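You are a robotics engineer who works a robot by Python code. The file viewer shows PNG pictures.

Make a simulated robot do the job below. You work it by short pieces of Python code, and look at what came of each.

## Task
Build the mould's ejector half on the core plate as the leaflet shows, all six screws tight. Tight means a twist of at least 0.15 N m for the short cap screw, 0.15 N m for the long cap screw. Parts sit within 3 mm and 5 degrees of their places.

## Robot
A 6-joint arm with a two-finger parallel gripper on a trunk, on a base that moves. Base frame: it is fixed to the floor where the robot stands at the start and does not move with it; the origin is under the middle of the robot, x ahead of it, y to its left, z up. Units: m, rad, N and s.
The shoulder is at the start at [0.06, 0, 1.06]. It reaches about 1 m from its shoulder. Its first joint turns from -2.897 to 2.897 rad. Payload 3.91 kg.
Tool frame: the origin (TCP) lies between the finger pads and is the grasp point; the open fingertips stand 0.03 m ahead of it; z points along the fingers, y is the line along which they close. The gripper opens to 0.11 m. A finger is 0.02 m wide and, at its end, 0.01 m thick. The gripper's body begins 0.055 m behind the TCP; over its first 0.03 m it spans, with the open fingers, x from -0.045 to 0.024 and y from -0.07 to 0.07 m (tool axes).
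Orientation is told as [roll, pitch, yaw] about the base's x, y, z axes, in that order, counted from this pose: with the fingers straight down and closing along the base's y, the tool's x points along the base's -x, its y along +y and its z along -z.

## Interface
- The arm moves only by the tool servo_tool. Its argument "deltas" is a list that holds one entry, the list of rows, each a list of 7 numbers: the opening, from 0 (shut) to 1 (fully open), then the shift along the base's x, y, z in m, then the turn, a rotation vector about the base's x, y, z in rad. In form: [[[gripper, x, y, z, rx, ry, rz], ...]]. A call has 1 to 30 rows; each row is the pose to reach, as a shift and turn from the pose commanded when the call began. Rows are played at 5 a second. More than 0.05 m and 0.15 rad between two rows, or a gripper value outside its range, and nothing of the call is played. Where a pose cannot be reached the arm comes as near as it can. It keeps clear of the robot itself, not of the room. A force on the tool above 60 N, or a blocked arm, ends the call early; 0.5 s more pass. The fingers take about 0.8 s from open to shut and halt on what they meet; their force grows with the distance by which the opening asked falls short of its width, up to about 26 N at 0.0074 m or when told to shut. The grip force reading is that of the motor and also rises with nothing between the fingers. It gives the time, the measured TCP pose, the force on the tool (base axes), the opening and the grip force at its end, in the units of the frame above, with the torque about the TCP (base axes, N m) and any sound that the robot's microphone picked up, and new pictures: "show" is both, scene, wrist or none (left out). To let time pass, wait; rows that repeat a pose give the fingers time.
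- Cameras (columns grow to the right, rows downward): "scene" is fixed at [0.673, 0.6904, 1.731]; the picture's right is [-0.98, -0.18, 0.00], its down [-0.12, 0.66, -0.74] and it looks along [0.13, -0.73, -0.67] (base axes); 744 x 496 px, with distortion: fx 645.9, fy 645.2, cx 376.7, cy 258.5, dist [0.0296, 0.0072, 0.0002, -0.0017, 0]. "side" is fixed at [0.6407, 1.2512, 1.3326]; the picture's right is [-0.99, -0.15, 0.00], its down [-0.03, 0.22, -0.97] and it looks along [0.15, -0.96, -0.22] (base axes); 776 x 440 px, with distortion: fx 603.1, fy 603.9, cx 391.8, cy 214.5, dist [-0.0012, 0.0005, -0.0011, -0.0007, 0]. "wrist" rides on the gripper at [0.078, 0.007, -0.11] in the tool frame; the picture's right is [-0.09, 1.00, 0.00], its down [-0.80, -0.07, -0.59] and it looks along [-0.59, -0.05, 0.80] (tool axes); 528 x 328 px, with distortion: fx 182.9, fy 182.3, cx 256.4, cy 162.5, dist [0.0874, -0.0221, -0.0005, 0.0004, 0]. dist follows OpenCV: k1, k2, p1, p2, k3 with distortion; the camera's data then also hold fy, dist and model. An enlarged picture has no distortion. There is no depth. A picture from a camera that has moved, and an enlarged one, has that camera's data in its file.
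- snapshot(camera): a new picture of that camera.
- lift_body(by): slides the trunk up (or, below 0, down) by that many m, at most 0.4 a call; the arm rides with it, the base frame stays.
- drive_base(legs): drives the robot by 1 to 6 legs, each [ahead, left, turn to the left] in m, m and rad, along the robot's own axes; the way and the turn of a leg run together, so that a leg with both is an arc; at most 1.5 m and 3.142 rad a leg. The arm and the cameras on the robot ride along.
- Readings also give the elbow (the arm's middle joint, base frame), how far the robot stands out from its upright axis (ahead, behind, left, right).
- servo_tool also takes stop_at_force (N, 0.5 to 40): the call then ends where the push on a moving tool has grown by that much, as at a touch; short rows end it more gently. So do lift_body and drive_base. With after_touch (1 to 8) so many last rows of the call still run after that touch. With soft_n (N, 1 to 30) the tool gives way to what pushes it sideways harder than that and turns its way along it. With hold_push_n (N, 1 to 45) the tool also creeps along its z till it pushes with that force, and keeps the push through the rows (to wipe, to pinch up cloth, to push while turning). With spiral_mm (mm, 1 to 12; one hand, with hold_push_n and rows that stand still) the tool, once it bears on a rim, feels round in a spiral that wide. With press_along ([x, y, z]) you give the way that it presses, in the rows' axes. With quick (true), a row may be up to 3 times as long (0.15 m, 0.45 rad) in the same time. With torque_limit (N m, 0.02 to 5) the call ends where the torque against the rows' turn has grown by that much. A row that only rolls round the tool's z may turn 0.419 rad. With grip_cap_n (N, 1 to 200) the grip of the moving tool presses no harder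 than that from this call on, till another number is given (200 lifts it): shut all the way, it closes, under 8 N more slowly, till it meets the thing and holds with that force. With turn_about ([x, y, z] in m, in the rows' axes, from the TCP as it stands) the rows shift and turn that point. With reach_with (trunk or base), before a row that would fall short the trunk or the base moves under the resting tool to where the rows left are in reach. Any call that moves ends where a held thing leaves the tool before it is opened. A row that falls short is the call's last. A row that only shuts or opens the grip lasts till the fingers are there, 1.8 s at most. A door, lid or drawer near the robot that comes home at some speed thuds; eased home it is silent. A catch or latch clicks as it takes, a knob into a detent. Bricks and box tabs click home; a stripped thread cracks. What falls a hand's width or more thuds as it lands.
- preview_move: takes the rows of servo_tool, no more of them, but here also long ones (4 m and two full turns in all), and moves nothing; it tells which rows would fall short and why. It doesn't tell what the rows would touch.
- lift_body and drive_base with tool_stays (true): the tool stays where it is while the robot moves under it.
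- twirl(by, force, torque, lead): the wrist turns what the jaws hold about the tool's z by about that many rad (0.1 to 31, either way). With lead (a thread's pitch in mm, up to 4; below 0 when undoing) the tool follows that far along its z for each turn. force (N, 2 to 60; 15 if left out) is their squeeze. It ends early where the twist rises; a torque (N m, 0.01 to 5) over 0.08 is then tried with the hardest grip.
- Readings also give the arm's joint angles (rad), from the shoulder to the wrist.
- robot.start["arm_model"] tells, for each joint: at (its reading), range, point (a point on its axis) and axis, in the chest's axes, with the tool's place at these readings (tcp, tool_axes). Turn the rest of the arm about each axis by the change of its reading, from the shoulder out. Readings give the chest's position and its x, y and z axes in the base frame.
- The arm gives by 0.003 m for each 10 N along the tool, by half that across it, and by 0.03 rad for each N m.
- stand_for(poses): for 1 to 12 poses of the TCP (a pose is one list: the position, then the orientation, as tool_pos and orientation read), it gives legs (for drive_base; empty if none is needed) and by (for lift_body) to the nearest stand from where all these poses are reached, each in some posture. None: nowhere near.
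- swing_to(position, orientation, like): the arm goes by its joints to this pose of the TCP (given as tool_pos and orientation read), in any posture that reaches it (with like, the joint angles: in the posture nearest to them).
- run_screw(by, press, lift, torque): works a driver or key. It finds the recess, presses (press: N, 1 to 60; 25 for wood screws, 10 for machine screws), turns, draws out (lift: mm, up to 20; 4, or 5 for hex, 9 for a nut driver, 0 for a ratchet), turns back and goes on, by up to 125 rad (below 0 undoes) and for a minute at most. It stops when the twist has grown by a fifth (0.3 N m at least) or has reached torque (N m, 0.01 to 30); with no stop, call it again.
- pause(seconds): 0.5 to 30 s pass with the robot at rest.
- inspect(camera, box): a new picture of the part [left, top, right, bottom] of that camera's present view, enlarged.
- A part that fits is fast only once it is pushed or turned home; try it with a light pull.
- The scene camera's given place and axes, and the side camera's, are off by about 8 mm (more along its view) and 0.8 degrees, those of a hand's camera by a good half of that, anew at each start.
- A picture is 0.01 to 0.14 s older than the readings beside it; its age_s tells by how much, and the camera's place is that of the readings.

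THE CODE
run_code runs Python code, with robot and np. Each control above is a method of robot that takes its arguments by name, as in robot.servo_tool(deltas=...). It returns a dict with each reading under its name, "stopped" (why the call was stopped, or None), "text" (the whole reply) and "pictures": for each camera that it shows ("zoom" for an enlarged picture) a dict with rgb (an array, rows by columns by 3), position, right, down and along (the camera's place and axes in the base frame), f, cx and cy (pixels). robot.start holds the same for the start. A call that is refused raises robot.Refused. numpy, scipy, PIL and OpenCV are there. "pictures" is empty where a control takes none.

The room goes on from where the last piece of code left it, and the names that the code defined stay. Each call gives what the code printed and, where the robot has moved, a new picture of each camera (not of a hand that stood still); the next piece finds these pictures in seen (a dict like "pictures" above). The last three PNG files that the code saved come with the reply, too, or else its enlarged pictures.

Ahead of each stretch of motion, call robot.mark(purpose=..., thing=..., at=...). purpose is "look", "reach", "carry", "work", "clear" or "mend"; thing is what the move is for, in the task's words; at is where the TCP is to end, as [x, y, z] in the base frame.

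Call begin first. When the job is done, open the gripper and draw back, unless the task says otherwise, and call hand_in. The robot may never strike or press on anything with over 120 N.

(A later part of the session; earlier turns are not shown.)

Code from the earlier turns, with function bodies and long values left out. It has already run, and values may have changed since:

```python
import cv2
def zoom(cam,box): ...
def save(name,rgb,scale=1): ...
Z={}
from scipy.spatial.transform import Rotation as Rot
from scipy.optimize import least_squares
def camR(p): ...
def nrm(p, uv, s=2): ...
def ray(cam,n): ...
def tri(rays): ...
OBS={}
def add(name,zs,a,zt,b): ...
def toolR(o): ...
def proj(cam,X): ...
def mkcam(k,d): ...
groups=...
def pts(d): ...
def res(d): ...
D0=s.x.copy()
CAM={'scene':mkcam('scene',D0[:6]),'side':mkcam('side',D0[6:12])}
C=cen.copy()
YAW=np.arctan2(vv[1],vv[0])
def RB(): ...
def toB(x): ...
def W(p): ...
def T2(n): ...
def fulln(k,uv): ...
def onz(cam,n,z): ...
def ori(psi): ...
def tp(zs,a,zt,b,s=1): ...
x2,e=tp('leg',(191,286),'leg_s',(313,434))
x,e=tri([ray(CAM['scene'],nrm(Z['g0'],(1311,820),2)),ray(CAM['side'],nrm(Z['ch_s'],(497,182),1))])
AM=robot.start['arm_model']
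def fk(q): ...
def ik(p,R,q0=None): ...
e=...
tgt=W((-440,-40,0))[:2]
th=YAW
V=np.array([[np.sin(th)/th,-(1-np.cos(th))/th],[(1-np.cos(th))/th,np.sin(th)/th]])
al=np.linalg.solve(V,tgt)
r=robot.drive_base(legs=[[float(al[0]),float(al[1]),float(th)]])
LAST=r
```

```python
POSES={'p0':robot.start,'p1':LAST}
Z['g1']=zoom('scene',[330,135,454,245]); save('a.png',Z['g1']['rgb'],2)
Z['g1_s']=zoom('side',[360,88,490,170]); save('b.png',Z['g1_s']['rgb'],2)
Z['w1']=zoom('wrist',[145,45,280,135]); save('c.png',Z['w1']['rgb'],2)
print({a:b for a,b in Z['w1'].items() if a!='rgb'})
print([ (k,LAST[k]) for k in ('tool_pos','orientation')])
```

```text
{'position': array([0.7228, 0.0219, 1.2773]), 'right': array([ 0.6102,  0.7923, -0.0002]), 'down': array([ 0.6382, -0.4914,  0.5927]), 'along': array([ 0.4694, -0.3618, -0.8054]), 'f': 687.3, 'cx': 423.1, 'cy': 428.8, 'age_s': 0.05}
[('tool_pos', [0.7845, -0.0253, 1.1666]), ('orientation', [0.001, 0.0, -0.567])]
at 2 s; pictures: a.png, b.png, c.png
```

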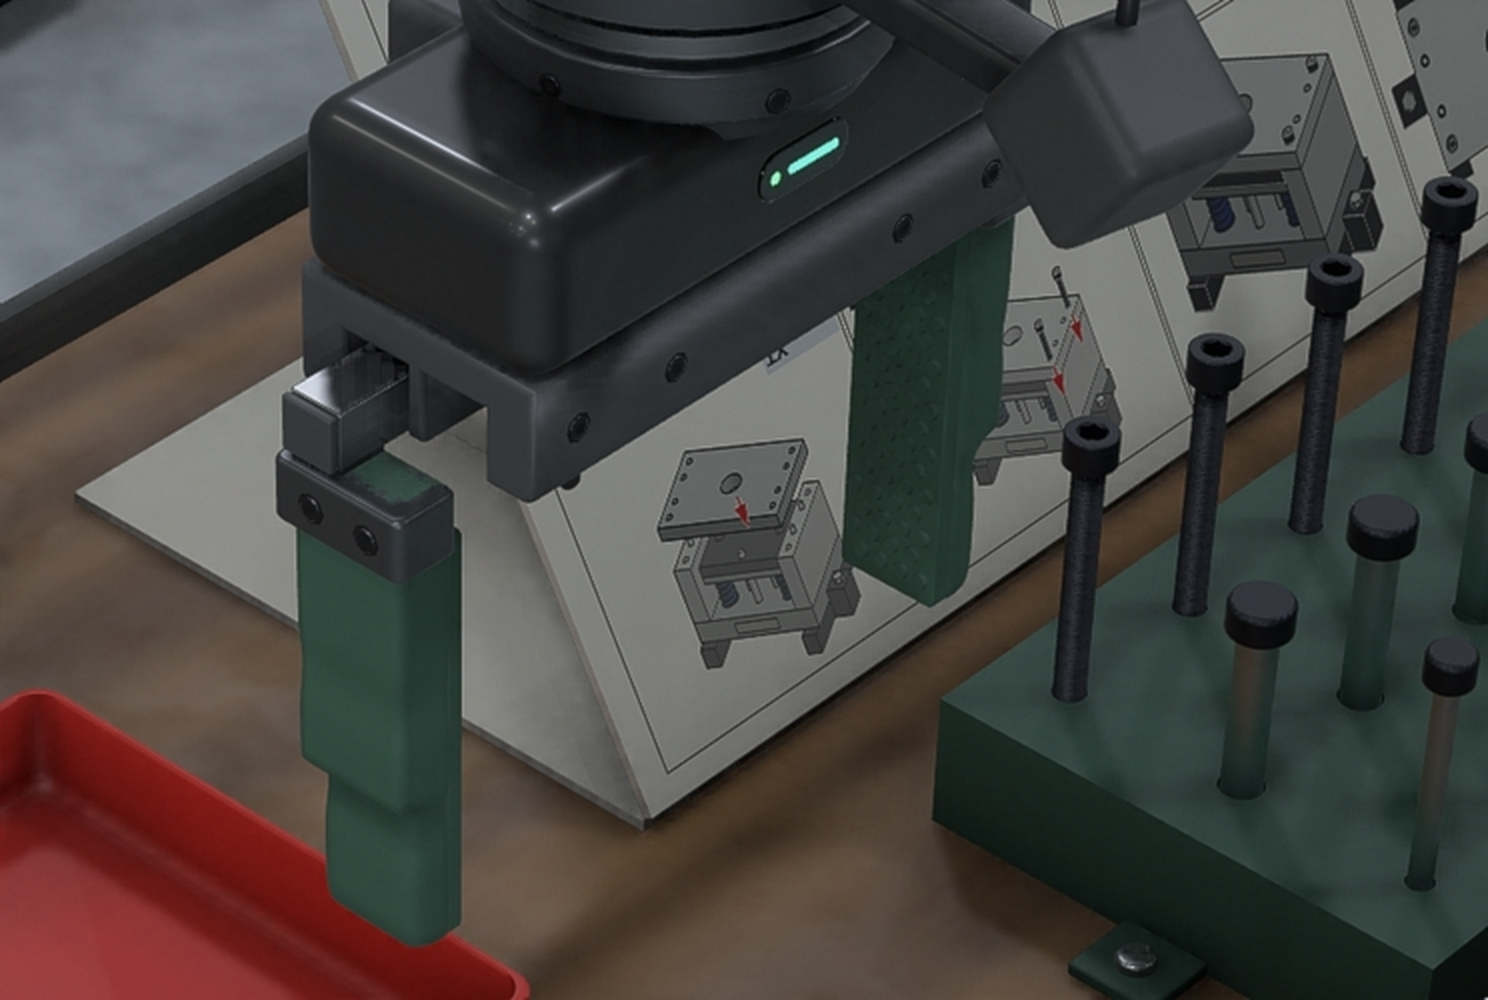

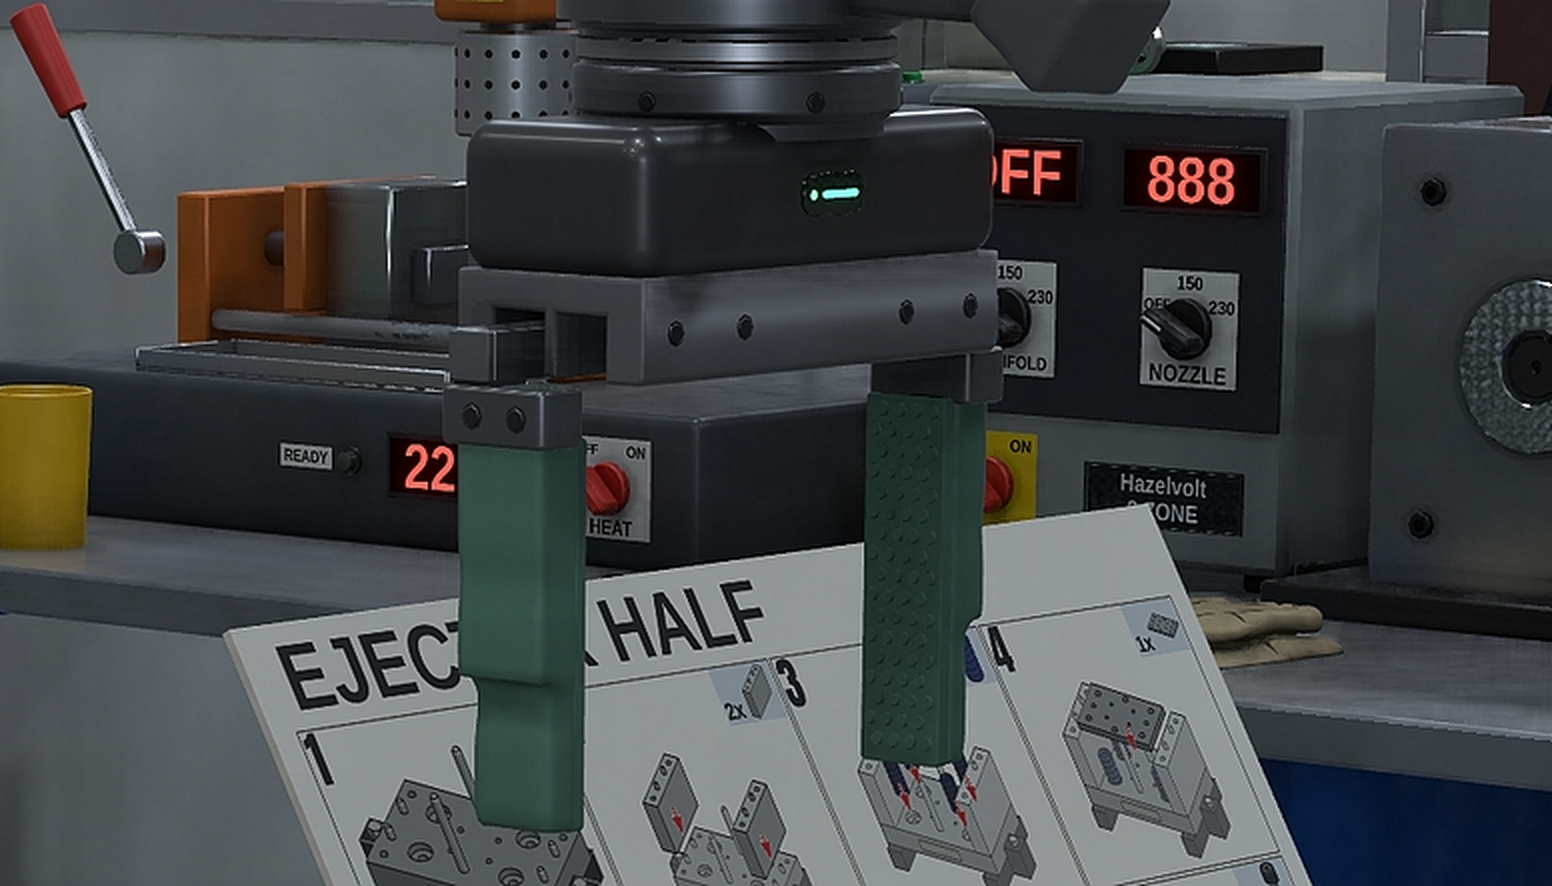

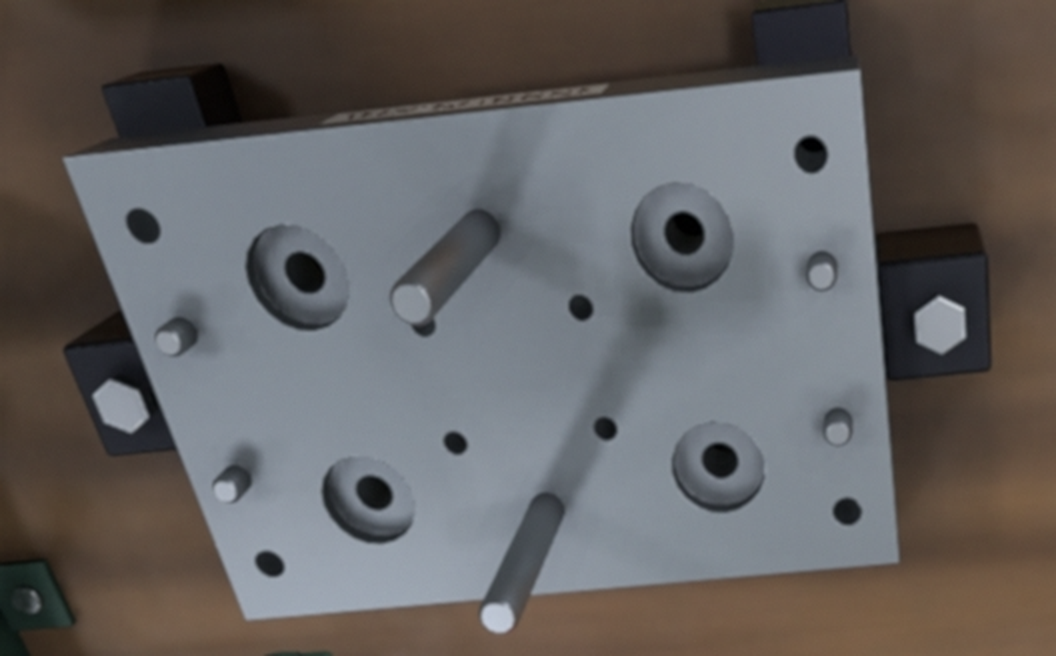

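```python
Z['w1r']=zoom('wrist',[20,0,200,112]); save('a.png',Z['w1r']['rgb'],2)
Z['w1p']=zoom('wrist',[310,0,500,150]); save('b.png',Z['w1p']['rgb'],2)
Z['w1g']=zoom('wrist',[95,110,415,310]); save('c.png',Z['w1g']['rgb'],2)
```

```text
at 2 s; pictures: a.png, b.png, c.png
```

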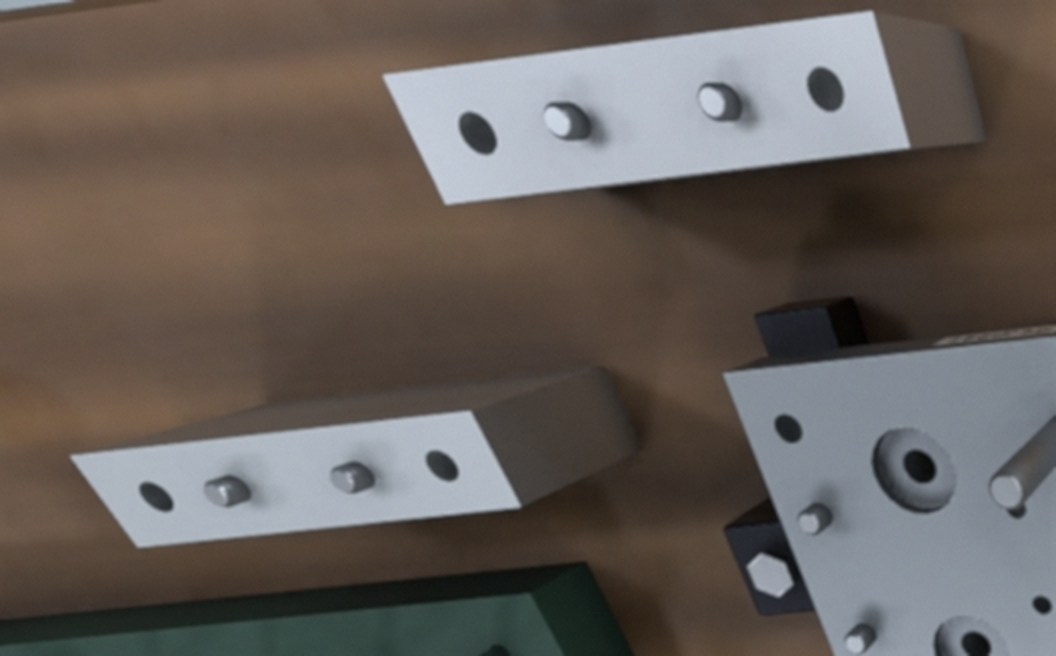

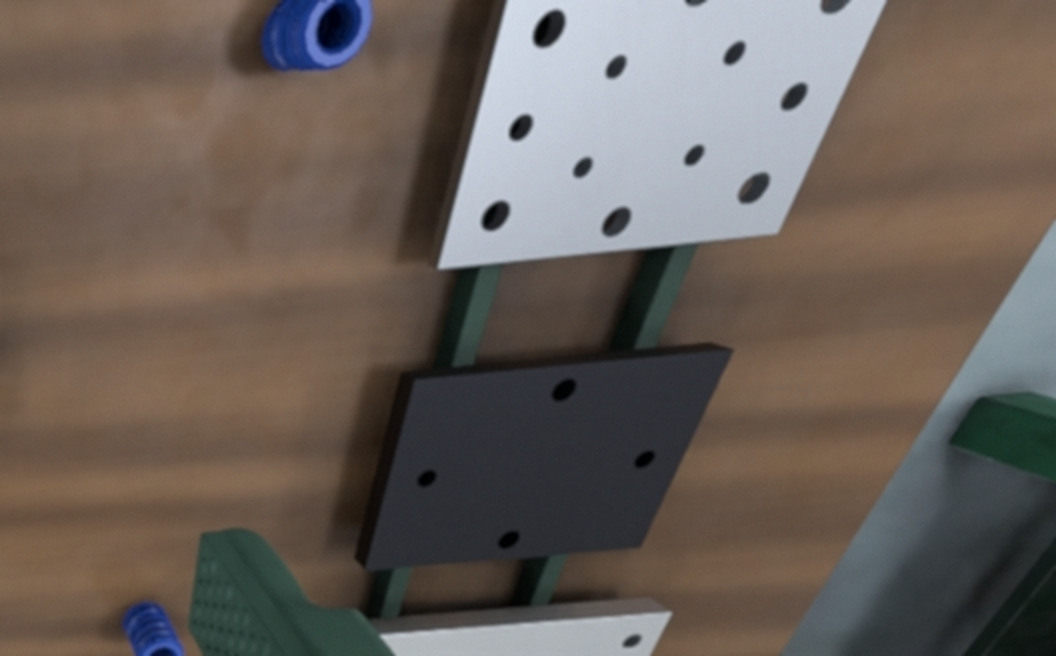

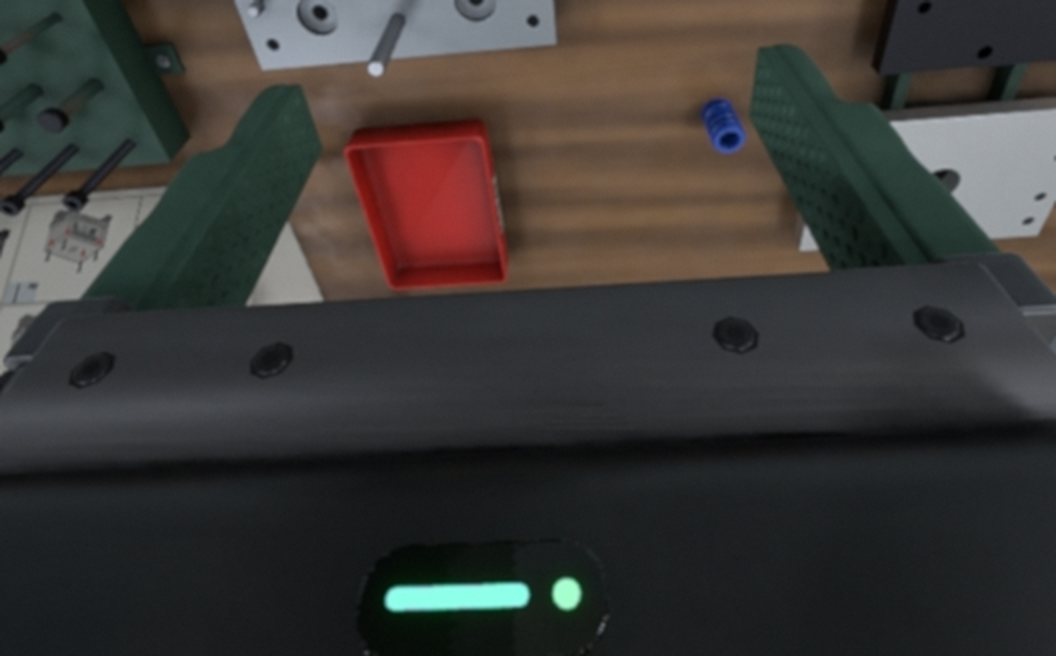

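```python
from scipy.sparse import lil_matrix
w=robot.start['pictures']['wrist']
HE0=(np.array([0.078,0.007,-0.11]),toolR([-0.001,0,0]).T@camR(w))
BO=[]  # cam,pose,name,n,sigma
TOOLP=set(['gs1','gs2','gring','gring2','bs1','bs2','bs3','bs4','led','gfar'])
for n,(a,b) in OBS.items():
    if n in('gnear','hnd1','hnd2','hnd0','tray1','tray2','lf0','lf1'): continue
    sg=0.0005 if n in('gfar',) or n.startswith('sp') else 0.00018
    BO.append(('scene','p0',n,a,sg));BO.append(('side','p0',n,b,sg))
def ob(cam,pose,zs,d,s=2,sg=None):
    for n,uv in d.items():
        BO.append((cam,pose,n,nrm(Z[zs],uv,s),sg or (0.7/Z[zs]['f'] if cam!='wrist' else 0.5/Z[zs]['f'])))
ob('scene','p1','g1',dict(bs1=(578,427),bs2=(676,367),bs3=(902,228),bs4=(992,172),led=(776,179),gs1=(310,509),gs2=(366,541),gring=(549,85),gring2=(778,100)))
ob('side','p1','g1_s',dict(bs1=(675,333),bs2=(744,326),bs3=(906,311),bs4=(970,305),led=(814,195),gs1=(471,415),gs2=(516,419),gring=(646,102),gring2=(815,102)))
ob('scene','p1','g1',dict(gfar=(887,581)),sg=0.0005);ob('side','p1','g1_s',dict(gfar=(900,762)),sg=0.0005)
ob('wrist','p1','w1',dict(cB=(64,157),cC=(859,69),cD=(899,562),cA=(246,620),hB=(143,225),hC=(811,154),hD=(847,511),hA=(269,564),eC=(581,307),eD=(605,428),eA=(455,442),gN=(411,303),gF=(498,617),dB=(169,343),dC=(822,276),dD=(838,433)))
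ob('wrist','p1','w1r',dict(r1b=(874,10),r1a=(910,148),r1h=(825,89),r1h2=(477,133),r1d1=(712,102),r1d2=(558,120),r2b=(471,410),r2a=(521,508),r2c=(70,456),r2d=(138,548),r2h=(442,465),r2h2=(156,496),cB=(723,374),hB=(788,428)))
ob('wrist','p1','w1p',dict(PrB=(549,28),PeB=(616,66),PeC=(734,52),Ps2=(794,96),Ps1=(521,127),PeA=(583,167),PeD=(694,155),PrD=(753,187),PrA=(495,215),Pg1=(616,221),Bg2=(564,389),Bs1=(427,478),Bs2=(644,459),Bg1=(508,539),Th8=(631,640)))
ob('wrist','p1','w1g',dict(bs4=(92,369),bs3=(271,359),bs2=(736,335),bs1=(939,324),led=(566,593)),sg=0.004)
groups[4].append('r1h2')
def readpose(r,wp=None):
    p=np.array(r['tool_pos'],float);R=toolR(r['orientation'])
    if wp is None: return p,R,p,R
    R2=camR(wp)@HE0[1].T;p2=np.array(wp['position'])-R2@HE0[0]
    return p,R,p2,R2
PR={'p0':readpose(robot.start,robot.start['pictures']['wrist']),'p1':readpose(LAST,Z['w1'])}
GAP={'p0':0.11,'p1':0.11}
PT={n:(T2(n)[0] if n in OBS else None) for n in set(o[2] for o in BO)}
PT['r1h2']=W((-124,-125,20))
for n,v in dict(gs1=(-.0055,.071,-.048),gs2=(.0055,.071,-.048),gring=(.004,.031,-.105),gring2=(.027,.015,-.105),bs1=(.024,.047,-.062),bs2=(.024,.026,-.062),bs3=(.024,-.026,-.062),bs4=(.024,-.047,-.062),led=(.024,.005,-.09),gfar=(0,-.055,.03)).items(): PT[n]=np.array(v)
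DCAM=np.r_[D0,np.zeros(6)];DP={}
def BA(verbose=True):
    global DCAM,CAM,HE,C,YAW
    names=sorted(set(o[2] for o in BO));pn=sorted(set(o[1] for o in BO))
    ni={n:i for i,n in enumerate(names)};pi={n:i for i,n in enumerate(pn)}
    x0=np.r_[DCAM,np.concatenate([DP.get(p,np.zeros(6)) for p in pn]),np.concatenate([PT[n] for n in names])]
    oc=np.array([['scene','side','wrist'].index(o[0]) for o in BO]);op=np.array([pi[o[1]] for o in BO]);on=np.array([ni[o[2]] for o in BO])
    ot=np.array([o[2] in TOOLP for o in BO]);nn=np.array([o[3] for o in BO]);sg=np.array([o[4] for o in BO])
    dy=np.array([(GAP[o[1]]-0.11)/2*(1 if o[2] in('gs1','gs2') else -1 if o[2] in('gfar','gs3','gs4') else 0) for o in BO])
    pp=np.array([(PR[p][0]+PR[p][2])/2 for p in pn]);RR=np.array([PR[p][3] for p in pn])
    def un(x):
        d=x[:18];dp=x[18:18+6*len(pn)].reshape(-1,6);X=x[18+6*len(pn):].reshape(-1,3)
        return d,dp,X,mkcam('scene',d[:6]),mkcam('side',d[6:12]),(HE0[0]+d[12:15],Rot.from_rotvec(d[15:18]).as_matrix()@HE0[1])
    def f(x):
        d,dp,X,c1,c2,he=un(x)
        tp_=pp+dp[:,:3];tR=Rot.from_rotvec(dp[:,3:]).as_matrix()@RR
        Y=X[on].copy();Y[:,1]+=dy
        Y=np.where(ot[:,None],np.einsum('nij,nj->ni',tR[op],Y)+tp_[op],Y)
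        O=np.where((oc==0)[:,None],c1[0],np.where((oc==1)[:,None],c2[0],tp_[op]+tR[op]@he[0]))
        Rm=np.where((oc==0)[:,None,None],c1[1],np.where((oc==1)[:,None,None],c2[1],tR[op]@he[1]))
        q=np.einsum('ni,nij->nj',Y-O,Rm);E=list(((q[:,:2]/q[:,2:]-nn)/sg[:,None]).ravel())
        P={n:X[i] for n,i in ni.items()}
        for g in groups:
            z=np.array([P[n][2] for n in g if n in P]);E+=list((z-z.mean())/0.0003)
        for a,b,c in [('cA','cB','cC'),('cB','cC','cD'),('hA','hB','hC'),('hB','hC','hD'),('TA','TB','TC'),('TB','TC','TD'),('kA','kB','kC')]:
            u=P[a]-P[b];v=P[c]-P[b];E.append(u@v/np.linalg.norm(u)/np.linalg.norm(v)/0.002)
        E+=list((P['gfar']-[0,-0.055,0.03])/0.0007)
        E+=[(P['gs1'][0]+P['gs2'][0])/0.0003,(P['bs1'][1]+P['bs4'][1])/0.0003,(P['bs2'][1]+P['bs3'][1])/0.0003,(P['bs1'][0]-P['bs4'][0])/0.0001,(P['bs1'][2]-P['bs4'][2])/0.0001,(P['bs2'][0]-P['bs1'][0])/0.0001,(P['bs3'][0]-P['bs4'][0])/0.0001,(P['bs2'][2]-P['bs1'][2])/0.0001,(P['bs3'][2]-P['bs4'][2])/0.0001]
        E+=list(d/np.repeat([0.008,0.01,0.008,0.01,0.004,0.005],3))+list((dp/np.repeat([0.0005,0.001],3)).ravel())
        return np.array(E)
    s=least_squares(f,x0,x_scale=0.001,loss='soft_l1',f_scale=1.5,max_nfev=40)
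    d,dp,X,c1,c2,he=un(s.x);DCAM=d.copy();CAM={'scene':c1,'side':c2};HE=he
    for p in pn: DP[p]=dp[pi[p]].copy()
    for n in names: PT[n]=X[ni[n]].copy()
    C=np.mean([PT[n] for n in('hA','hB','hC','hD')],0)
    u=PT['hC']+PT['hD']-PT['hA']-PT['hB'];YAW=np.arctan2(u[1],u[0])-np.pi/2
    e=s.fun[:2*len(BO)].reshape(-1,2)
    print('cost',round(s.cost,1),len(s.fun),'C',C,'yaw',round(np.degrees(YAW),3),'hole pitch',np.linalg.norm(u)*500)
    if verbose:
        print('cam',d)
        for p in pn:
            t=pp[pi[p]]+DP[p][:3];print(p,'true-read',((t-PR[p][0])*1e3).round(2),'true-camread',((t-PR[p][2])*1e3).round(2),DP[p][3:])
        print('outliers',[(BO[i][:3],e[i].round(1)) for i in np.where(np.abs(e).max(1)>3)[0]])
import time;t=time.time();BA();print(time.time()-t)
for n in sorted(TOOLP):print(n,(PT[n]*1e3).round(1))
for n in ['hA','hB','hC','hD','gF','gN','dB','dC','r1h','r1h2','r2h','r2h2','r1a','r1b','Th1','Th8','L1','L4','foot']:print(n,toB(PT[n]).round(1))
```

```text
cost 62.0 665 C [ 0.7618 -0.1195  0.9013] yaw -32.194 hole pitch 169.40030320937007
cam [ 0.001   0.0146 -0.0142 -0.0022  0.017  -0.0019  0.0007  0.0075 -0.0022  0.0107  0.0024  0.0094 -0.0005  0.0018  0.0028  0.0038 -0.0073  0.0024]
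p0 true-read [-0.47 -0.57  0.52] true-camread [0.63 0.34 0.82] [ 0.0003 -0.0001 -0.0001]
p1 true-read [ 0.04 -0.22 -0.26] true-camread [-0.22  0.32 -0.89] [-0.0005  0.0001 -0.    ]
outliers []
10.971581935882568
bs1 [ 23.2  46.1 -64.5]
bs2 [ 23.2  25.3 -64.5]
bs3 [ 23.2 -25.3 -64.5]
bs4 [ 23.2 -46.1 -64.5]
gfar [  0.  -55.6  29.8]
gring [   3.9   32.  -106.4]
gring2 [  29.5   12.5 -106.3]
gs1 [ -5.6  71.7 -49.1]
gs2 [  5.6  71.6 -49.1]
led [ 24.7   6.5 -88.6]
hA [ 46.2 -84.7  -0. ]
hB [-46.2 -84.7  -0. ]
hC [-46.1  84.7  -0. ]
hD [46.1 84.7  0.1]
gF [36.8  0.1 68. ]
gN [-37.   -0.1  67.7]
dB [-20.  -84.3   9.9]
dC [-20.   84.6   9.6]
r1h [-125.   -33.7   19.9]
r1h2 [-125.  -125.9   19.9]
r2h [ -49.5 -182.1   20. ]
r2h2 [ -49.2 -274.3   20. ]
r1a [-111.6  -16.6   19.5]
r1b [-138.7  -16.5   20. ]
Th1 [266.3 306.7 -18.6]
Th8 [174.4 475.8 -18.8]
L1 [ 120.4 -227.6   56.7]
L4 [ 120.7 -363.3   56.6]
foot [-74.9  95.3 -51.8]
at 2 s; pictures: none, as the robot has not moved
```

```python
# commanded pose is tracked in base frame
CMD={'p':(PR['p1'][0]+PR['p1'][2])/2+DP['p1'][:3],'R':Rot.from_rotvec(DP['p1'][3:]).as_matrix()@PR['p1'][3],'g':1.0}
def Rpsi(psi,lean=(0,0)):
    return RB()@Rot.from_rotvec(np.radians([lean[0],lean[1],0])).as_matrix()@toolR([0,0,np.radians(psi)])
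def psi_of(R):
    y=RB().T@R[:,1];return np.degrees(np.arctan2(-y[0],y[1]))
def lean_of(R):
    z=RB().T@R[:,2];return np.degrees([z[1],-z[0]])
def plan(wps,vmax=0.045,wmax=0.14,blend=0.04,ease=2.0,hold=0):
    # wps: (bench mm, psi or R or None, gap mm or None)
    K=[np.r_[CMD['p'],0,0,0,CMD['g']]]
    for p,o,g in wps:
        k=K[-1].copy();k[:3]=W(p)
        if o is not None:
            R=Rpsi(o) if np.isscalar(o) else o
            k[3:6]=Rot.from_matrix(R@CMD['R'].T).as_rotvec()
        if g is not None:k[6]=g/110
        K.append(k)
    D=[K[0]]
    for i in range(1,len(K)-1):
        a,b,c=K[i-1],K[i],K[i+1];la=np.linalg.norm((b-a)[:3])+1e-9;lc=np.linalg.norm((c-b)[:3])+1e-9
        bl=blend[i-1] if isinstance(blend,(list,tuple)) else blend
        A=b+(a-b)*min(bl/la,0.5 if i>1 else 0.9);B=b+(c-b)*min(bl/lc,0.5 if i<len(K)-2 else 0.9)
        for t in np.linspace(0,1,12):D.append((1-t)**2*A+2*t*(1-t)*b+t*t*B)
    D.append(K[-1]);D=np.array(D);d=np.diff(D,axis=0)
    s=np.r_[0,np.cumsum(np.maximum(np.linalg.norm(d[:,:3],axis=1)/vmax,np.linalg.norm(d[:,3:6],axis=1)/wmax)+1e-9)]
    L=s[-1];ta=min(ease,np.sqrt(L*ease)) if ease>0 else 0;T=L+ta if L>=ease else 2*ta
    n=max(1,int(np.ceil(T)));t=np.linspace(0,T,n+1)[1:];v=L/(T-ta)
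    u=np.where(t<ta,v*t*t/(2*ta+1e-12),np.where(t>T-ta,L-v*(T-t)**2/(2*ta+1e-12),v*(t-ta/2)))
    Q=np.array([np.interp(u,s,D[:,j]) for j in range(7)]).T
    rows=[[float(np.clip(q[6],0,1))]+[float(x) for x in q[:3]-CMD['p']]+[float(x) for x in q[3:6]] for q in Q]
    return rows+[rows[-1]]*hold
LOG=[]
def status(r):
    p=toB(r['tool_pos']);R=toolR(r['orientation'])
    print('t',r['clock'],'tcp',p.round(1),'cmd',toB(CMD['p']).round(1),'psi',round(psi_of(R),1),'lean',lean_of(R).round(2),'F',(np.array(r['contact_force'])@RB()).round(1),'M',(np.array(r['moment'])@RB()).round(2),'gap',round(r['finger_gap']*1e3,1),'fg',r['finger_force'],'stop',r['stopped'])
    known=('clock','tool_pos','orientation','contact_force','moment','finger_gap','finger_force','joint angles','elbow','trunk travel','robot x','stands out','chest ','at ')
    ex=[l for l in r['text'].split('\n') if l and not l.startswith(known)]
    if ex:print('   ',ex)
def play(rows,**kw):
    global LAST
    r=robot.servo_tool(deltas=[rows],**kw);LAST=r
    l=np.array(rows[-1]);CMD['g']=l[0]
    if r['stopped'] or any(k in kw for k in('hold_push_n','soft_n','after_touch')):
        CMD['p']=np.array(r['tool_pos'],float);CMD['R']=Rot.from_rotvec(l[4:]).as_matrix()@CMD['R'] if not r['stopped'] else CMD['R']
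    else:
        CMD['p']=CMD['p']+l[1:4];CMD['R']=Rot.from_rotvec(l[4:]).as_matrix()@CMD['R']
    LOG.append((r['clock'],CMD['p'].copy(),np.array(r['tool_pos']),r['orientation'],r['contact_force']))
    status(r);return r
def go(wps,vmax=0.045,wmax=0.14,blend=0.04,ease=2.0,hold=0,**kw):
    rows=plan(wps,vmax,wmax,blend,ease,hold);assert len(rows)<=30,len(rows)
    return play(rows,**kw)
def grip(gap,n=1,**kw): return play([[gap/110,0,0,0,0,0,0]]*n,**kw)
def mark(purpose,thing,p): robot.mark(purpose=purpose,thing=thing,at=[float(a) for a in W(p)])
r1=toB((PT['r1h']+PT['r1h2'])/2);print(r1)
mark('reach','first spacer block',(r1[0],r1[1],15))
wps=[((r1[0],r1[1],130),-90,52),((r1[0],r1[1],68),-90,52)]
print(robot.preview_move(deltas=[plan(wps)])['text'])
r=go(wps)
print(r['joint angles'],r['chest position'])
```

```text
[-124.9728  -79.826    19.8709]
every row is in reach
t 5.8 tcp [-124.9  -79.4   66.9] cmd [-125.   -79.8   68. ] psi -89.7 lean [0.06 0.4 ] F [-0.1  0.3 -0.3] M [-0.03 -0.02  0.01] gap 52.0 fg 0.1 stop None
    ["joints allow a turn about the tool's z of: [1.222, -4.538]"]
[-0.096, 0.29, 0.0, 2.18, 0.0, 0.679, 1.656] [0.3625, 0.0891, 1.0606]
at 6 s; pictures: scene, wrist, side
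```

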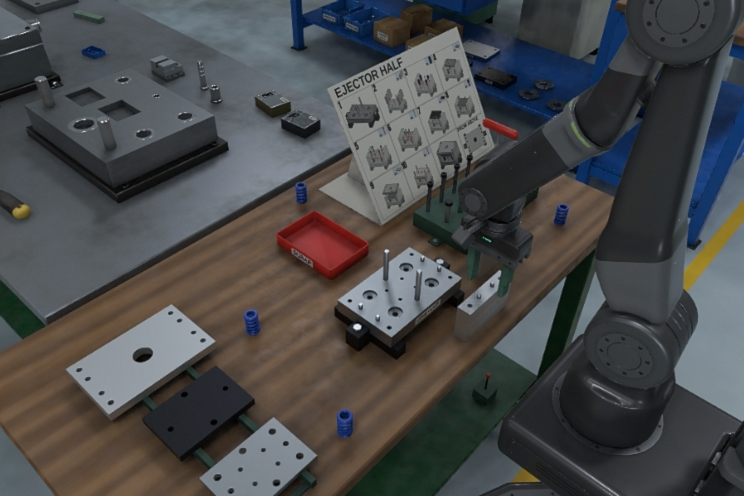

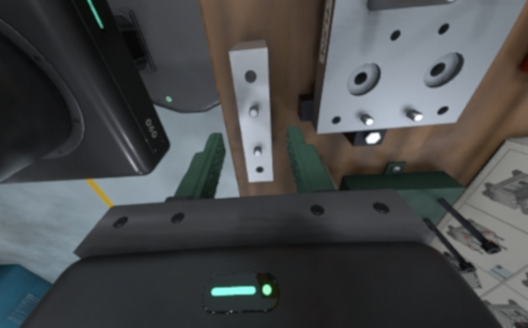

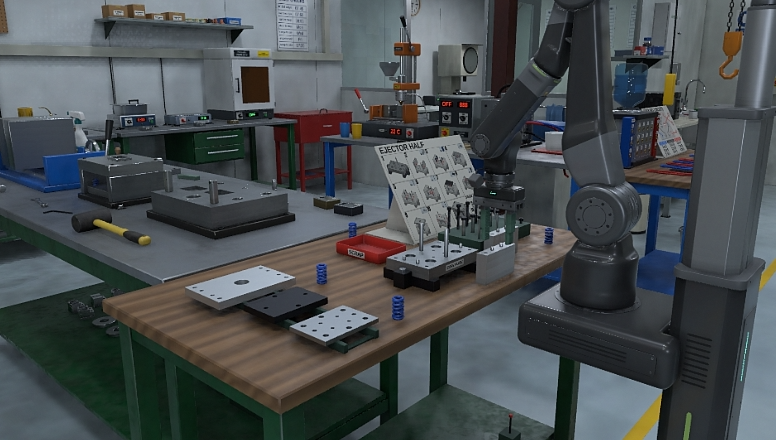

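```python
from scipy import ndimage as ndi
def wcam(pose): return (pose[0]+pose[1]@HE[0],pose[1]@HE[1])
def getcam(k,pose=None): return wcam(pose) if k=='wrist' else CAM[k]
def fullpx(k,cam,X):
    p=robot.start['pictures'][k];n=proj(cam,X);r2=(n**2).sum(-1,keepdims=True);d=p['dist']
    return n*(1+d[0]*r2+d[1]*r2*r2)*[p['f'],p['fy']]+[p['cx'],p['cy']]
def zat(k,X,pose=None,mag=6.0):
    H,Wd=robot.start['pictures'][k]['rgb'].shape[:2];c=fullpx(k,getcam(k,pose),X);w,h=Wd/mag/2,H/mag/2
    c=np.clip(c,[w,h],[Wd-w,H-h])
    return zoom(k,[int(round(v)) for v in(c[0]-w,c[1]-h,c[0]+w,c[1]+h)])
def px(z,cam,X): return proj(cam,X)*z['f']+[z['cx'],z['cy']]
def gray(z,s=0.7):
    key='g%.1f'%s
    if key not in z: z[key]=ndi.gaussian_filter(z['rgb'].astype(float).mean(2),s)
    return z[key]
def circ(c,r,nv=(0,0,1),n=48):
    nv=np.array(nv,float);a=np.cross(nv,[0.3,0.9,0.2]);a/=np.linalg.norm(a);b=np.cross(nv,a);t=np.linspace(0,2*np.pi,n,endpoint=False)
    return np.array(c)+r*(np.outer(np.cos(t),a)+np.outer(np.sin(t),b))
def edge_search(g,P,N,k,sign):
    s=np.arange(-k,k+0.01,0.25);Q=P[:,None]+N[:,None]*s[None,:,None]
    I=ndi.map_coordinates(g,[Q[...,1],Q[...,0]],order=1,mode='nearest');G=ndi.gaussian_filter1d(I,2,axis=1,order=1)*4
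    G=np.abs(G) if sign==0 else G*(np.asarray(sign)[:,None] if np.ndim(sign) else sign)
    j=G.argmax(1);jj=np.clip(j,1,len(s)-2);i=np.arange(len(P));a,b,c=G[i,jj-1],G[i,jj],G[i,jj+1]
    off=s[jj]+0.25*np.clip(0.5*(a-c)/(a-2*b+c-1e-9),-1,1);return off,np.where(j==jj,G[i,j],0)
def fitcirc(z,cam,c,r,nv=(0,0,1),sign=1,k=10):
    # sign=+1: brighter outside. returns centre pixel, radius (m), rms px, strength
    g=gray(z);P=px(z,cam,circ(c,r,nv));c0=px(z,cam,c);H,Wd=g.shape
    if P.min()<2 or P[:,0].max()>Wd-3 or P[:,1].max()>H-3: return None
    T=np.roll(P,-1,0)-np.roll(P,1,0);N=np.c_[T[:,1],-T[:,0]];N/=np.linalg.norm(N,axis=1)[:,None];N*=np.sign(((P-c0)*N).sum(1))[:,None]
    ds=np.arange(-k,k+1);DX,DY=np.meshgrid(ds,ds);best=None
    for sc in(0.85,0.925,1,1.075,1.15):
        Q=(c0+(P-c0)*sc)[None]+np.c_[DX.ravel(),DY.ravel()][:,None]
        f=lambda Q:ndi.map_coordinates(g,[Q[...,1],Q[...,0]],order=1,mode='nearest')
        G=f(Q+N*1.2)-f(Q-N*1.2);G=np.abs(G) if sign==0 else G*sign;S=np.sqrt(np.clip(G,0,None)).mean(1);j=S.argmax()
        if best is None or S[j]>best[0]:best=(S[j],np.array([DX.ravel()[j],DY.ravel()[j],sc-1],float))
    x=best[1];A=np.c_[N,((P-c0)*N).sum(1)]
    for it in range(3):
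        off,st=edge_search(g,c0+(P-c0)*(1+x[2])+x[:2],N,2.5,sign);w=np.minimum(st/(np.median(st)+1e-6),1)
        d=np.zeros(3)
        for _ in range(5):
            e=off-A@d;ww=w/(1+(e/0.4)**2);d=np.linalg.lstsq(A*np.sqrt(ww)[:,None],off*np.sqrt(ww),rcond=None)[0]
        x=x+d
    return c0+x[:2],r*(1+x[2]),float(np.median(np.abs(off-A@d))),float(np.median(st)),x[:2]
def crop(z,c,h=28,s=2,pts=None):
    M=np.array([[s,0,h*s-c[0]*s],[0,s,h*s-c[1]*s]],float);im=cv2.warpAffine(z['rgb'],M,(2*h*s,2*h*s),flags=cv2.INTER_CUBIC)
    im=np.clip(255*(im/255.)**0.7,0,255).astype(np.uint8);cv2.drawMarker(im,(h*s,h*s),(255,0,0),cv2.MARKER_CROSS,7,1);return im
def sheet(ims,name='a.png',n=8):
    ims=list(ims)+[np.zeros_like(ims[0])]*((-len(ims))%n)
    save(name,np.vstack([np.hstack(ims[i:i+n]) for i in range(0,len(ims),n)]))
def nz(z,uv): return (np.array(uv)-[z['cx'],z['cy']])/z['f']
def newpose(name,r=None):
    r=r or LAST;wp=robot.snapshot(camera='wrist')['pictures']['wrist']
    PR[name]=readpose(r,wp);GAP[name]=r['finger_gap'];return ((PR[name][0]+PR[name][2])/2,PR[name][3])
def toolpt(n,gap):
    v=PT[n].copy();v[1]+=(gap-0.11)/2*(1 if n in('gs1','gs2') else -1 if n in('gs3','gs4','gfar') else 0);return v
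TOOLP|={'gs3','gs4'};PT['gs3']=PT['gs1']*[1,-1,1];PT['gs4']=PT['gs2']*[1,-1,1]
TN=dict(bs1=(1,0,0),bs2=(1,0,0),bs3=(1,0,0),bs4=(1,0,0),led=(1,0,0),gs1=(0,1,0),gs2=(0,1,0),gs3=(0,-1,0),gs4=(0,-1,0))
def see_tool(pose,gap,ims=None):
    out=[]
    for k in('scene','side'):
        z=zat(k,pose[0]+pose[1]@[0.01,0,-0.055])
        for n,nv in TN.items():
            X=pose[0]+pose[1]@toolpt(n,gap);nw=pose[1]@nv;d=CAM[k][0]-X
            if nw@d/np.linalg.norm(d)<0.25: continue
            f=fitcirc(z,CAM[k],X,0.001 if n=='led' else 0.0023,nw,-1 if n=='led' else 1,k=7)
            if f is None: continue
            out.append((k,n,nz(z,f[0]),0.4/z['f'],f))
            if ims is not None: ims.append(crop(z,f[0],14,4))
    return out
def see_world(k,pose,feats,ims=None,kk=14):
    out=[];cam=getcam(k,pose)
    for n,(X,r,sg) in feats.items():
        if (X-cam[0])@cam[1][:,2]<0.03: continue
        c=fullpx(k,cam,X);H,Wd=robot.start['pictures'][k]['rgb'].shape[:2]
        if np.linalg.norm(proj(cam,X))>1.6 or not(8<c[0]<Wd-8 and 8<c[1]<H-8): continue
        z=zat(k,X,pose,mag=4 if k=='wrist' else 6);f=fitcirc(z,cam,X,r,sign=sg,k=kk)
        if f is None: continue
        out.append((k,n,nz(z,f[0]),0.4/z['f'],f))
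        if ims is not None: ims.append(crop(z,f[0]))
    return out
def show(o):
    for i,(k,n,_,_,f) in enumerate(o): print(i,k,n,'d',f[4].round(1),'r',round(f[1]*1e3,2),'rms',round(f[2],2),'st',round(f[3],1))
pose=newpose('p2');ims=[]
o1=see_tool(pose,GAP['p2'],ims)
feats={n:(PT[n],r,1) for n,r in dict(hA=.0043,hB=.0043,eA=.0034,r1h=.0045,r1h2=.0045,pA=.0135,pB=.0135).items()}
o2=see_world('wrist',pose,feats,ims)
show(o1+o2);sheet(ims)
```

```text
code17:42: RuntimeWarning: invalid value encountered in sqrt
  e=off-A@d;ww=w/(1+(e/0.4)**2);d=np.linalg.lstsq(A*np.sqrt(ww)[:,None],off*np.sqrt(ww),rcond=None)[0]
Traceback (most recent call last):
  File "code17", line 85, in <module>
    o1=see_tool(pose,GAP['p2'],ims)
  File "code17", line 66, in see_tool
    f=fitcirc(z,CAM[k],X,0.001 if n=='led' else 0.0023,nw,-1 if n=='led' else 1,k=7)
  File "code17", line 42, in fitcirc
    e=off-A@d;ww=w/(1+(e/0.4)**2);d=np.linalg.lstsq(A*np.sqrt(ww)[:,None],off*np.sqrt(ww),rcond=None)[0]
                                    ~~~~~~~~~~~~~~~^^^^^^^^^^^^^^^^^^^^^^^^^^^^^^^^^^^^^^^^^^^^^^^^^^
numpy.linalg.LinAlgError: SVD did not converge in Linear Least Squares
at 6 s; pictures: 037_zoom.png
```

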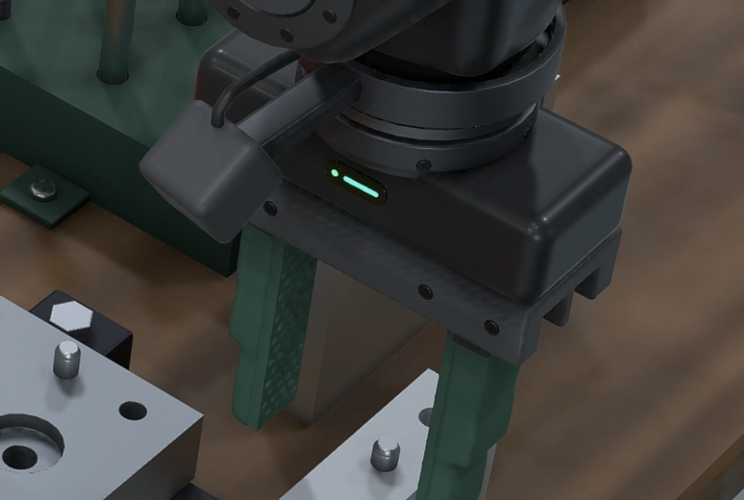

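```python
_es=edge_search
def edge_search(g,P,N,k,sign):
    o,s=_es(g,P,N,k,sign);return o,np.clip(s,1e-3,None)
TN={k:v for k,v in TN.items()}
pose=newpose('p2');ims=[]
o1=see_tool(pose,GAP['p2'],ims)
feats={n:(PT[n],r,1) for n,r in dict(hA=.0043,hB=.0043,eA=.0034,r1h=.0045,r1h2=.0045,pA=.0135,pB=.0135).items()}
o2=see_world('wrist',pose,feats,ims)
show(o1+o2);sheet(ims)
```

```text
0 scene bs1 d [ 3.3 -0.4] r 2.2 rms 0.94 st 0.3
1 scene bs2 d [-1.9  3. ] r 2.3 rms 0.2 st 11.4
2 scene bs3 d [-2.2  2.5] r 2.35 rms 0.14 st 11.7
3 scene bs4 d [-2.7  2.2] r 2.35 rms 0.14 st 11.4
4 scene led d [-2.1  2.2] r 1.02 rms 0.08 st 66.8
5 scene gs3 d [-2.3 -9.5] r 3.27 rms 0.66 st 1.6
6 scene gs4 d [7.7 0.3] r 1.89 rms 1.04 st 0.4
7 side bs1 d [-1.4  2.7] r 2.37 rms 0.07 st 18.5
8 side bs2 d [-1.6  2.6] r 2.37 rms 0.09 st 16.2
9 side bs3 d [-1.7  2.5] r 2.36 rms 0.08 st 15.7
10 side bs4 d [-2.   2.5] r 2.37 rms 0.12 st 15.2
11 side led d [-1.6  2.5] r 0.97 rms 0.04 st 83.2
12 side gs3 d [-2.5  5.8] r 1.53 rms 0.26 st 10.5
13 side gs4 d [-2.7  3.3] r 2.17 rms 0.23 st 8.3
14 wrist hA d [1.6 5.6] r 4.24 rms 0.15 st 43.1
15 wrist hB d [-0.   5.4] r 4.21 rms 0.1 st 40.0
16 wrist eA d [0.6 5.9] r 3.33 rms 0.16 st 29.7
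17 wrist r1h d [-2.2  4.8] r 4.52 rms 0.06 st 27.4
18 wrist r1h2 d [-1.3  5.1] r 4.45 rms 0.04 st 40.7
19 wrist pA d [0.1 7.5] r 13.01 rms 0.38 st 28.7
20 wrist pB d [0.2 5.7] r 13.04 rms 0.3 st 33.2
at 6 s; pictures: a.png
```

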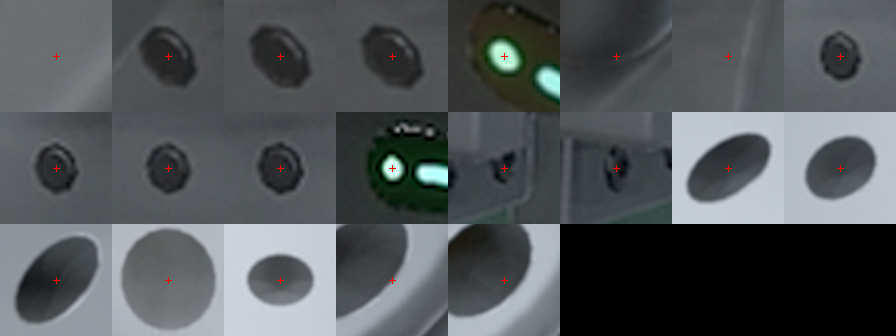

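```python
def goodtool(o): return [x for x in o if x[4][2]<0.22 and x[4][3]>9 and abs(x[4][1]/(0.001 if x[1]=='led' else 0.00235)-1)<0.1]
def addobs(pn,o):
    for k,n,nn,sg,f in o: BO.append((k,pn,n,nn,sg))
addobs('p2',goodtool(o1)+[x for x in o2 if x[4][2]<0.25])
t=time.time();BA();print(time.time()-t)
def truepose(pn): return ((PR[pn][0]+PR[pn][2])/2+DP[pn][:3],Rot.from_rotvec(DP[pn][3:]).as_matrix()@PR[pn][3])
tpz=truepose('p2');print('tcp',toB(tpz[0]),'tip',toB(tpz[0]+tpz[1]@[0,0,.03]),psi_of(tpz[1]),lean_of(tpz[1]),'cmd',toB(CMD['p']))
for n in ['hA','hB','hC','hD','gF','gN','dB','dC','r1h','r1h2','r2h','r2h2','Th1','Th8','L1','L4','foot']:print(n,toB(PT[n]).round(1))
```

```text
cost 67.0 699 C [ 0.7612 -0.1196  0.9019] yaw -32.169 hole pitch 169.33099649854003
cam [ 0.0013  0.0141 -0.0148 -0.0027  0.0178 -0.0022  0.0008  0.0062 -0.0025  0.0103  0.0031  0.0092 -0.0005  0.0019  0.0029  0.0047 -0.0062  0.0025]
p0 true-read [-0.38 -0.6   1.07] true-camread [0.72 0.31 1.37] [ 0.0004 -0.0001 -0.0001]
p1 true-read [-0.22 -0.24  0.07] true-camread [-0.48  0.3  -0.56] [-0.0009 -0.0007 -0.0001]
p2 true-read [-0.72  0.24  0.17] true-camread [ 1.01 -0.11 -0.98] [0.0012 0.     0.0001]
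outliers []
5.552456378936768
tcp [-125.1655  -79.1442   66.4476] tip [-125.3449  -79.1963   36.4482] -89.7417304854888 [-0.0995  0.3426] cmd [-124.537   -79.3852   67.3536]
hA [ 46.1 -84.7   0. ]
hB [-46.1 -84.6   0. ]
hC [-46.1  84.7  -0. ]
hD [46.1 84.6  0. ]
gF [36.8  0.2 68. ]
gN [-37.    0.   67.6]
dB [-20.1 -84.2   9.9]
dC [-20.   84.6   9.6]
r1h [-125.   -33.5   20. ]
r1h2 [-125.  -125.7   20. ]
r2h [ -49.5 -181.8   20.1]
r2h2 [ -49.3 -274.    20.1]
Th1 [266.2 306.2 -19. ]
Th8 [174.4 475.2 -19.2]
L1 [ 120.1 -227.3   56.7]
L4 [ 120.4 -363.1   56.7]
foot [-74.8  95.2 -51.7]
at 6 s; pictures: none, as the robot has not moved
```

```python
r1=toB((PT['r1h']+PT['r1h2'])/2)
r=go([((r1[0]+0.5,r1[1]-0.2,15),-90,44)],vmax=0.03)
r=grip(0)
def vpose(r=None,verbose=True,ims=None):
    # tool pose from its screws in the fixed cameras, with the readings as prior
    r=r or LAST;wp=robot.snapshot(camera='wrist')['pictures']['wrist'];a=readpose(r,wp);p0=(a[0]+a[2])/2;R0=a[3]
    o=goodtool(see_tool((p0,R0),r['finger_gap'],ims));o=[x for x in o if not x[1].startswith('gs')]
    def f(x):
        p=p0+x[:3];R=Rot.from_rotvec(x[3:]).as_matrix()@R0
        return np.r_[np.ravel([(proj(CAM[k],p+R@toolpt(n,r['finger_gap']))-nn)/sg for k,n,nn,sg,_ in o]),x[:3]/0.0006,x[3:]/0.001]
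    s=least_squares(f,np.zeros(6),x_scale=0.001,loss='soft_l1');p=p0+s.x[:3];R=Rot.from_rotvec(s.x[3:]).as_matrix()@R0
    if verbose:print('vision: n',len(o),'cost',round(s.cost,1),'tcp',toB(p).round(2),'tip',toB(p+R@[0,0,.03]).round(2),'psi',round(psi_of(R),2),'lean',lean_of(R).round(2),'-read',(s.x[:3]@RB()*1e3).round(2),'cmd',toB(CMD['p']).round(2))
    return (p,R),o
pose,o=vpose()
Z['a']=zat('scene',W((r1[0],r1[1],20)));save('a.png',Z['a']['rgb'])
```

```text
t 7.1 tcp [-125.   -80.5   13.3] cmd [-124.5  -79.8   15. ] psi -89.8 lean [0.11 0.29] F [ 0.2 -0.9  0.4] M [ 0.03  0.02 -0.01] gap 44.0 fg 0.0 stop None
    ["joints allow a turn about the tool's z of: [1.396, -4.538]"]
t 8.1 tcp [-126.2  -79.7   13.2] cmd [-124.5  -79.8   15. ] psi -89.9 lean [-0.11  0.06] F [0.4 2.8 0.9] M [ 0.06 -0.03 -0.02] gap 27.0 fg 25.8 stop None
    ['mean force: [0.71, 0.24, 0.44]', "joints allow a turn about the tool's z of: [1.396, -4.538]"]
vision: n 8 cost 2.4 tcp [-125.11  -80.45   13.79] tip [-125.1   -80.54  -16.21] psi -89.82 lean [-0.18 -0.01] -read [ 0.78 -0.12  0.24] cmd [-124.48  -79.81   15.  ]
at 8 s; pictures: scene, wrist, side, a.png
```

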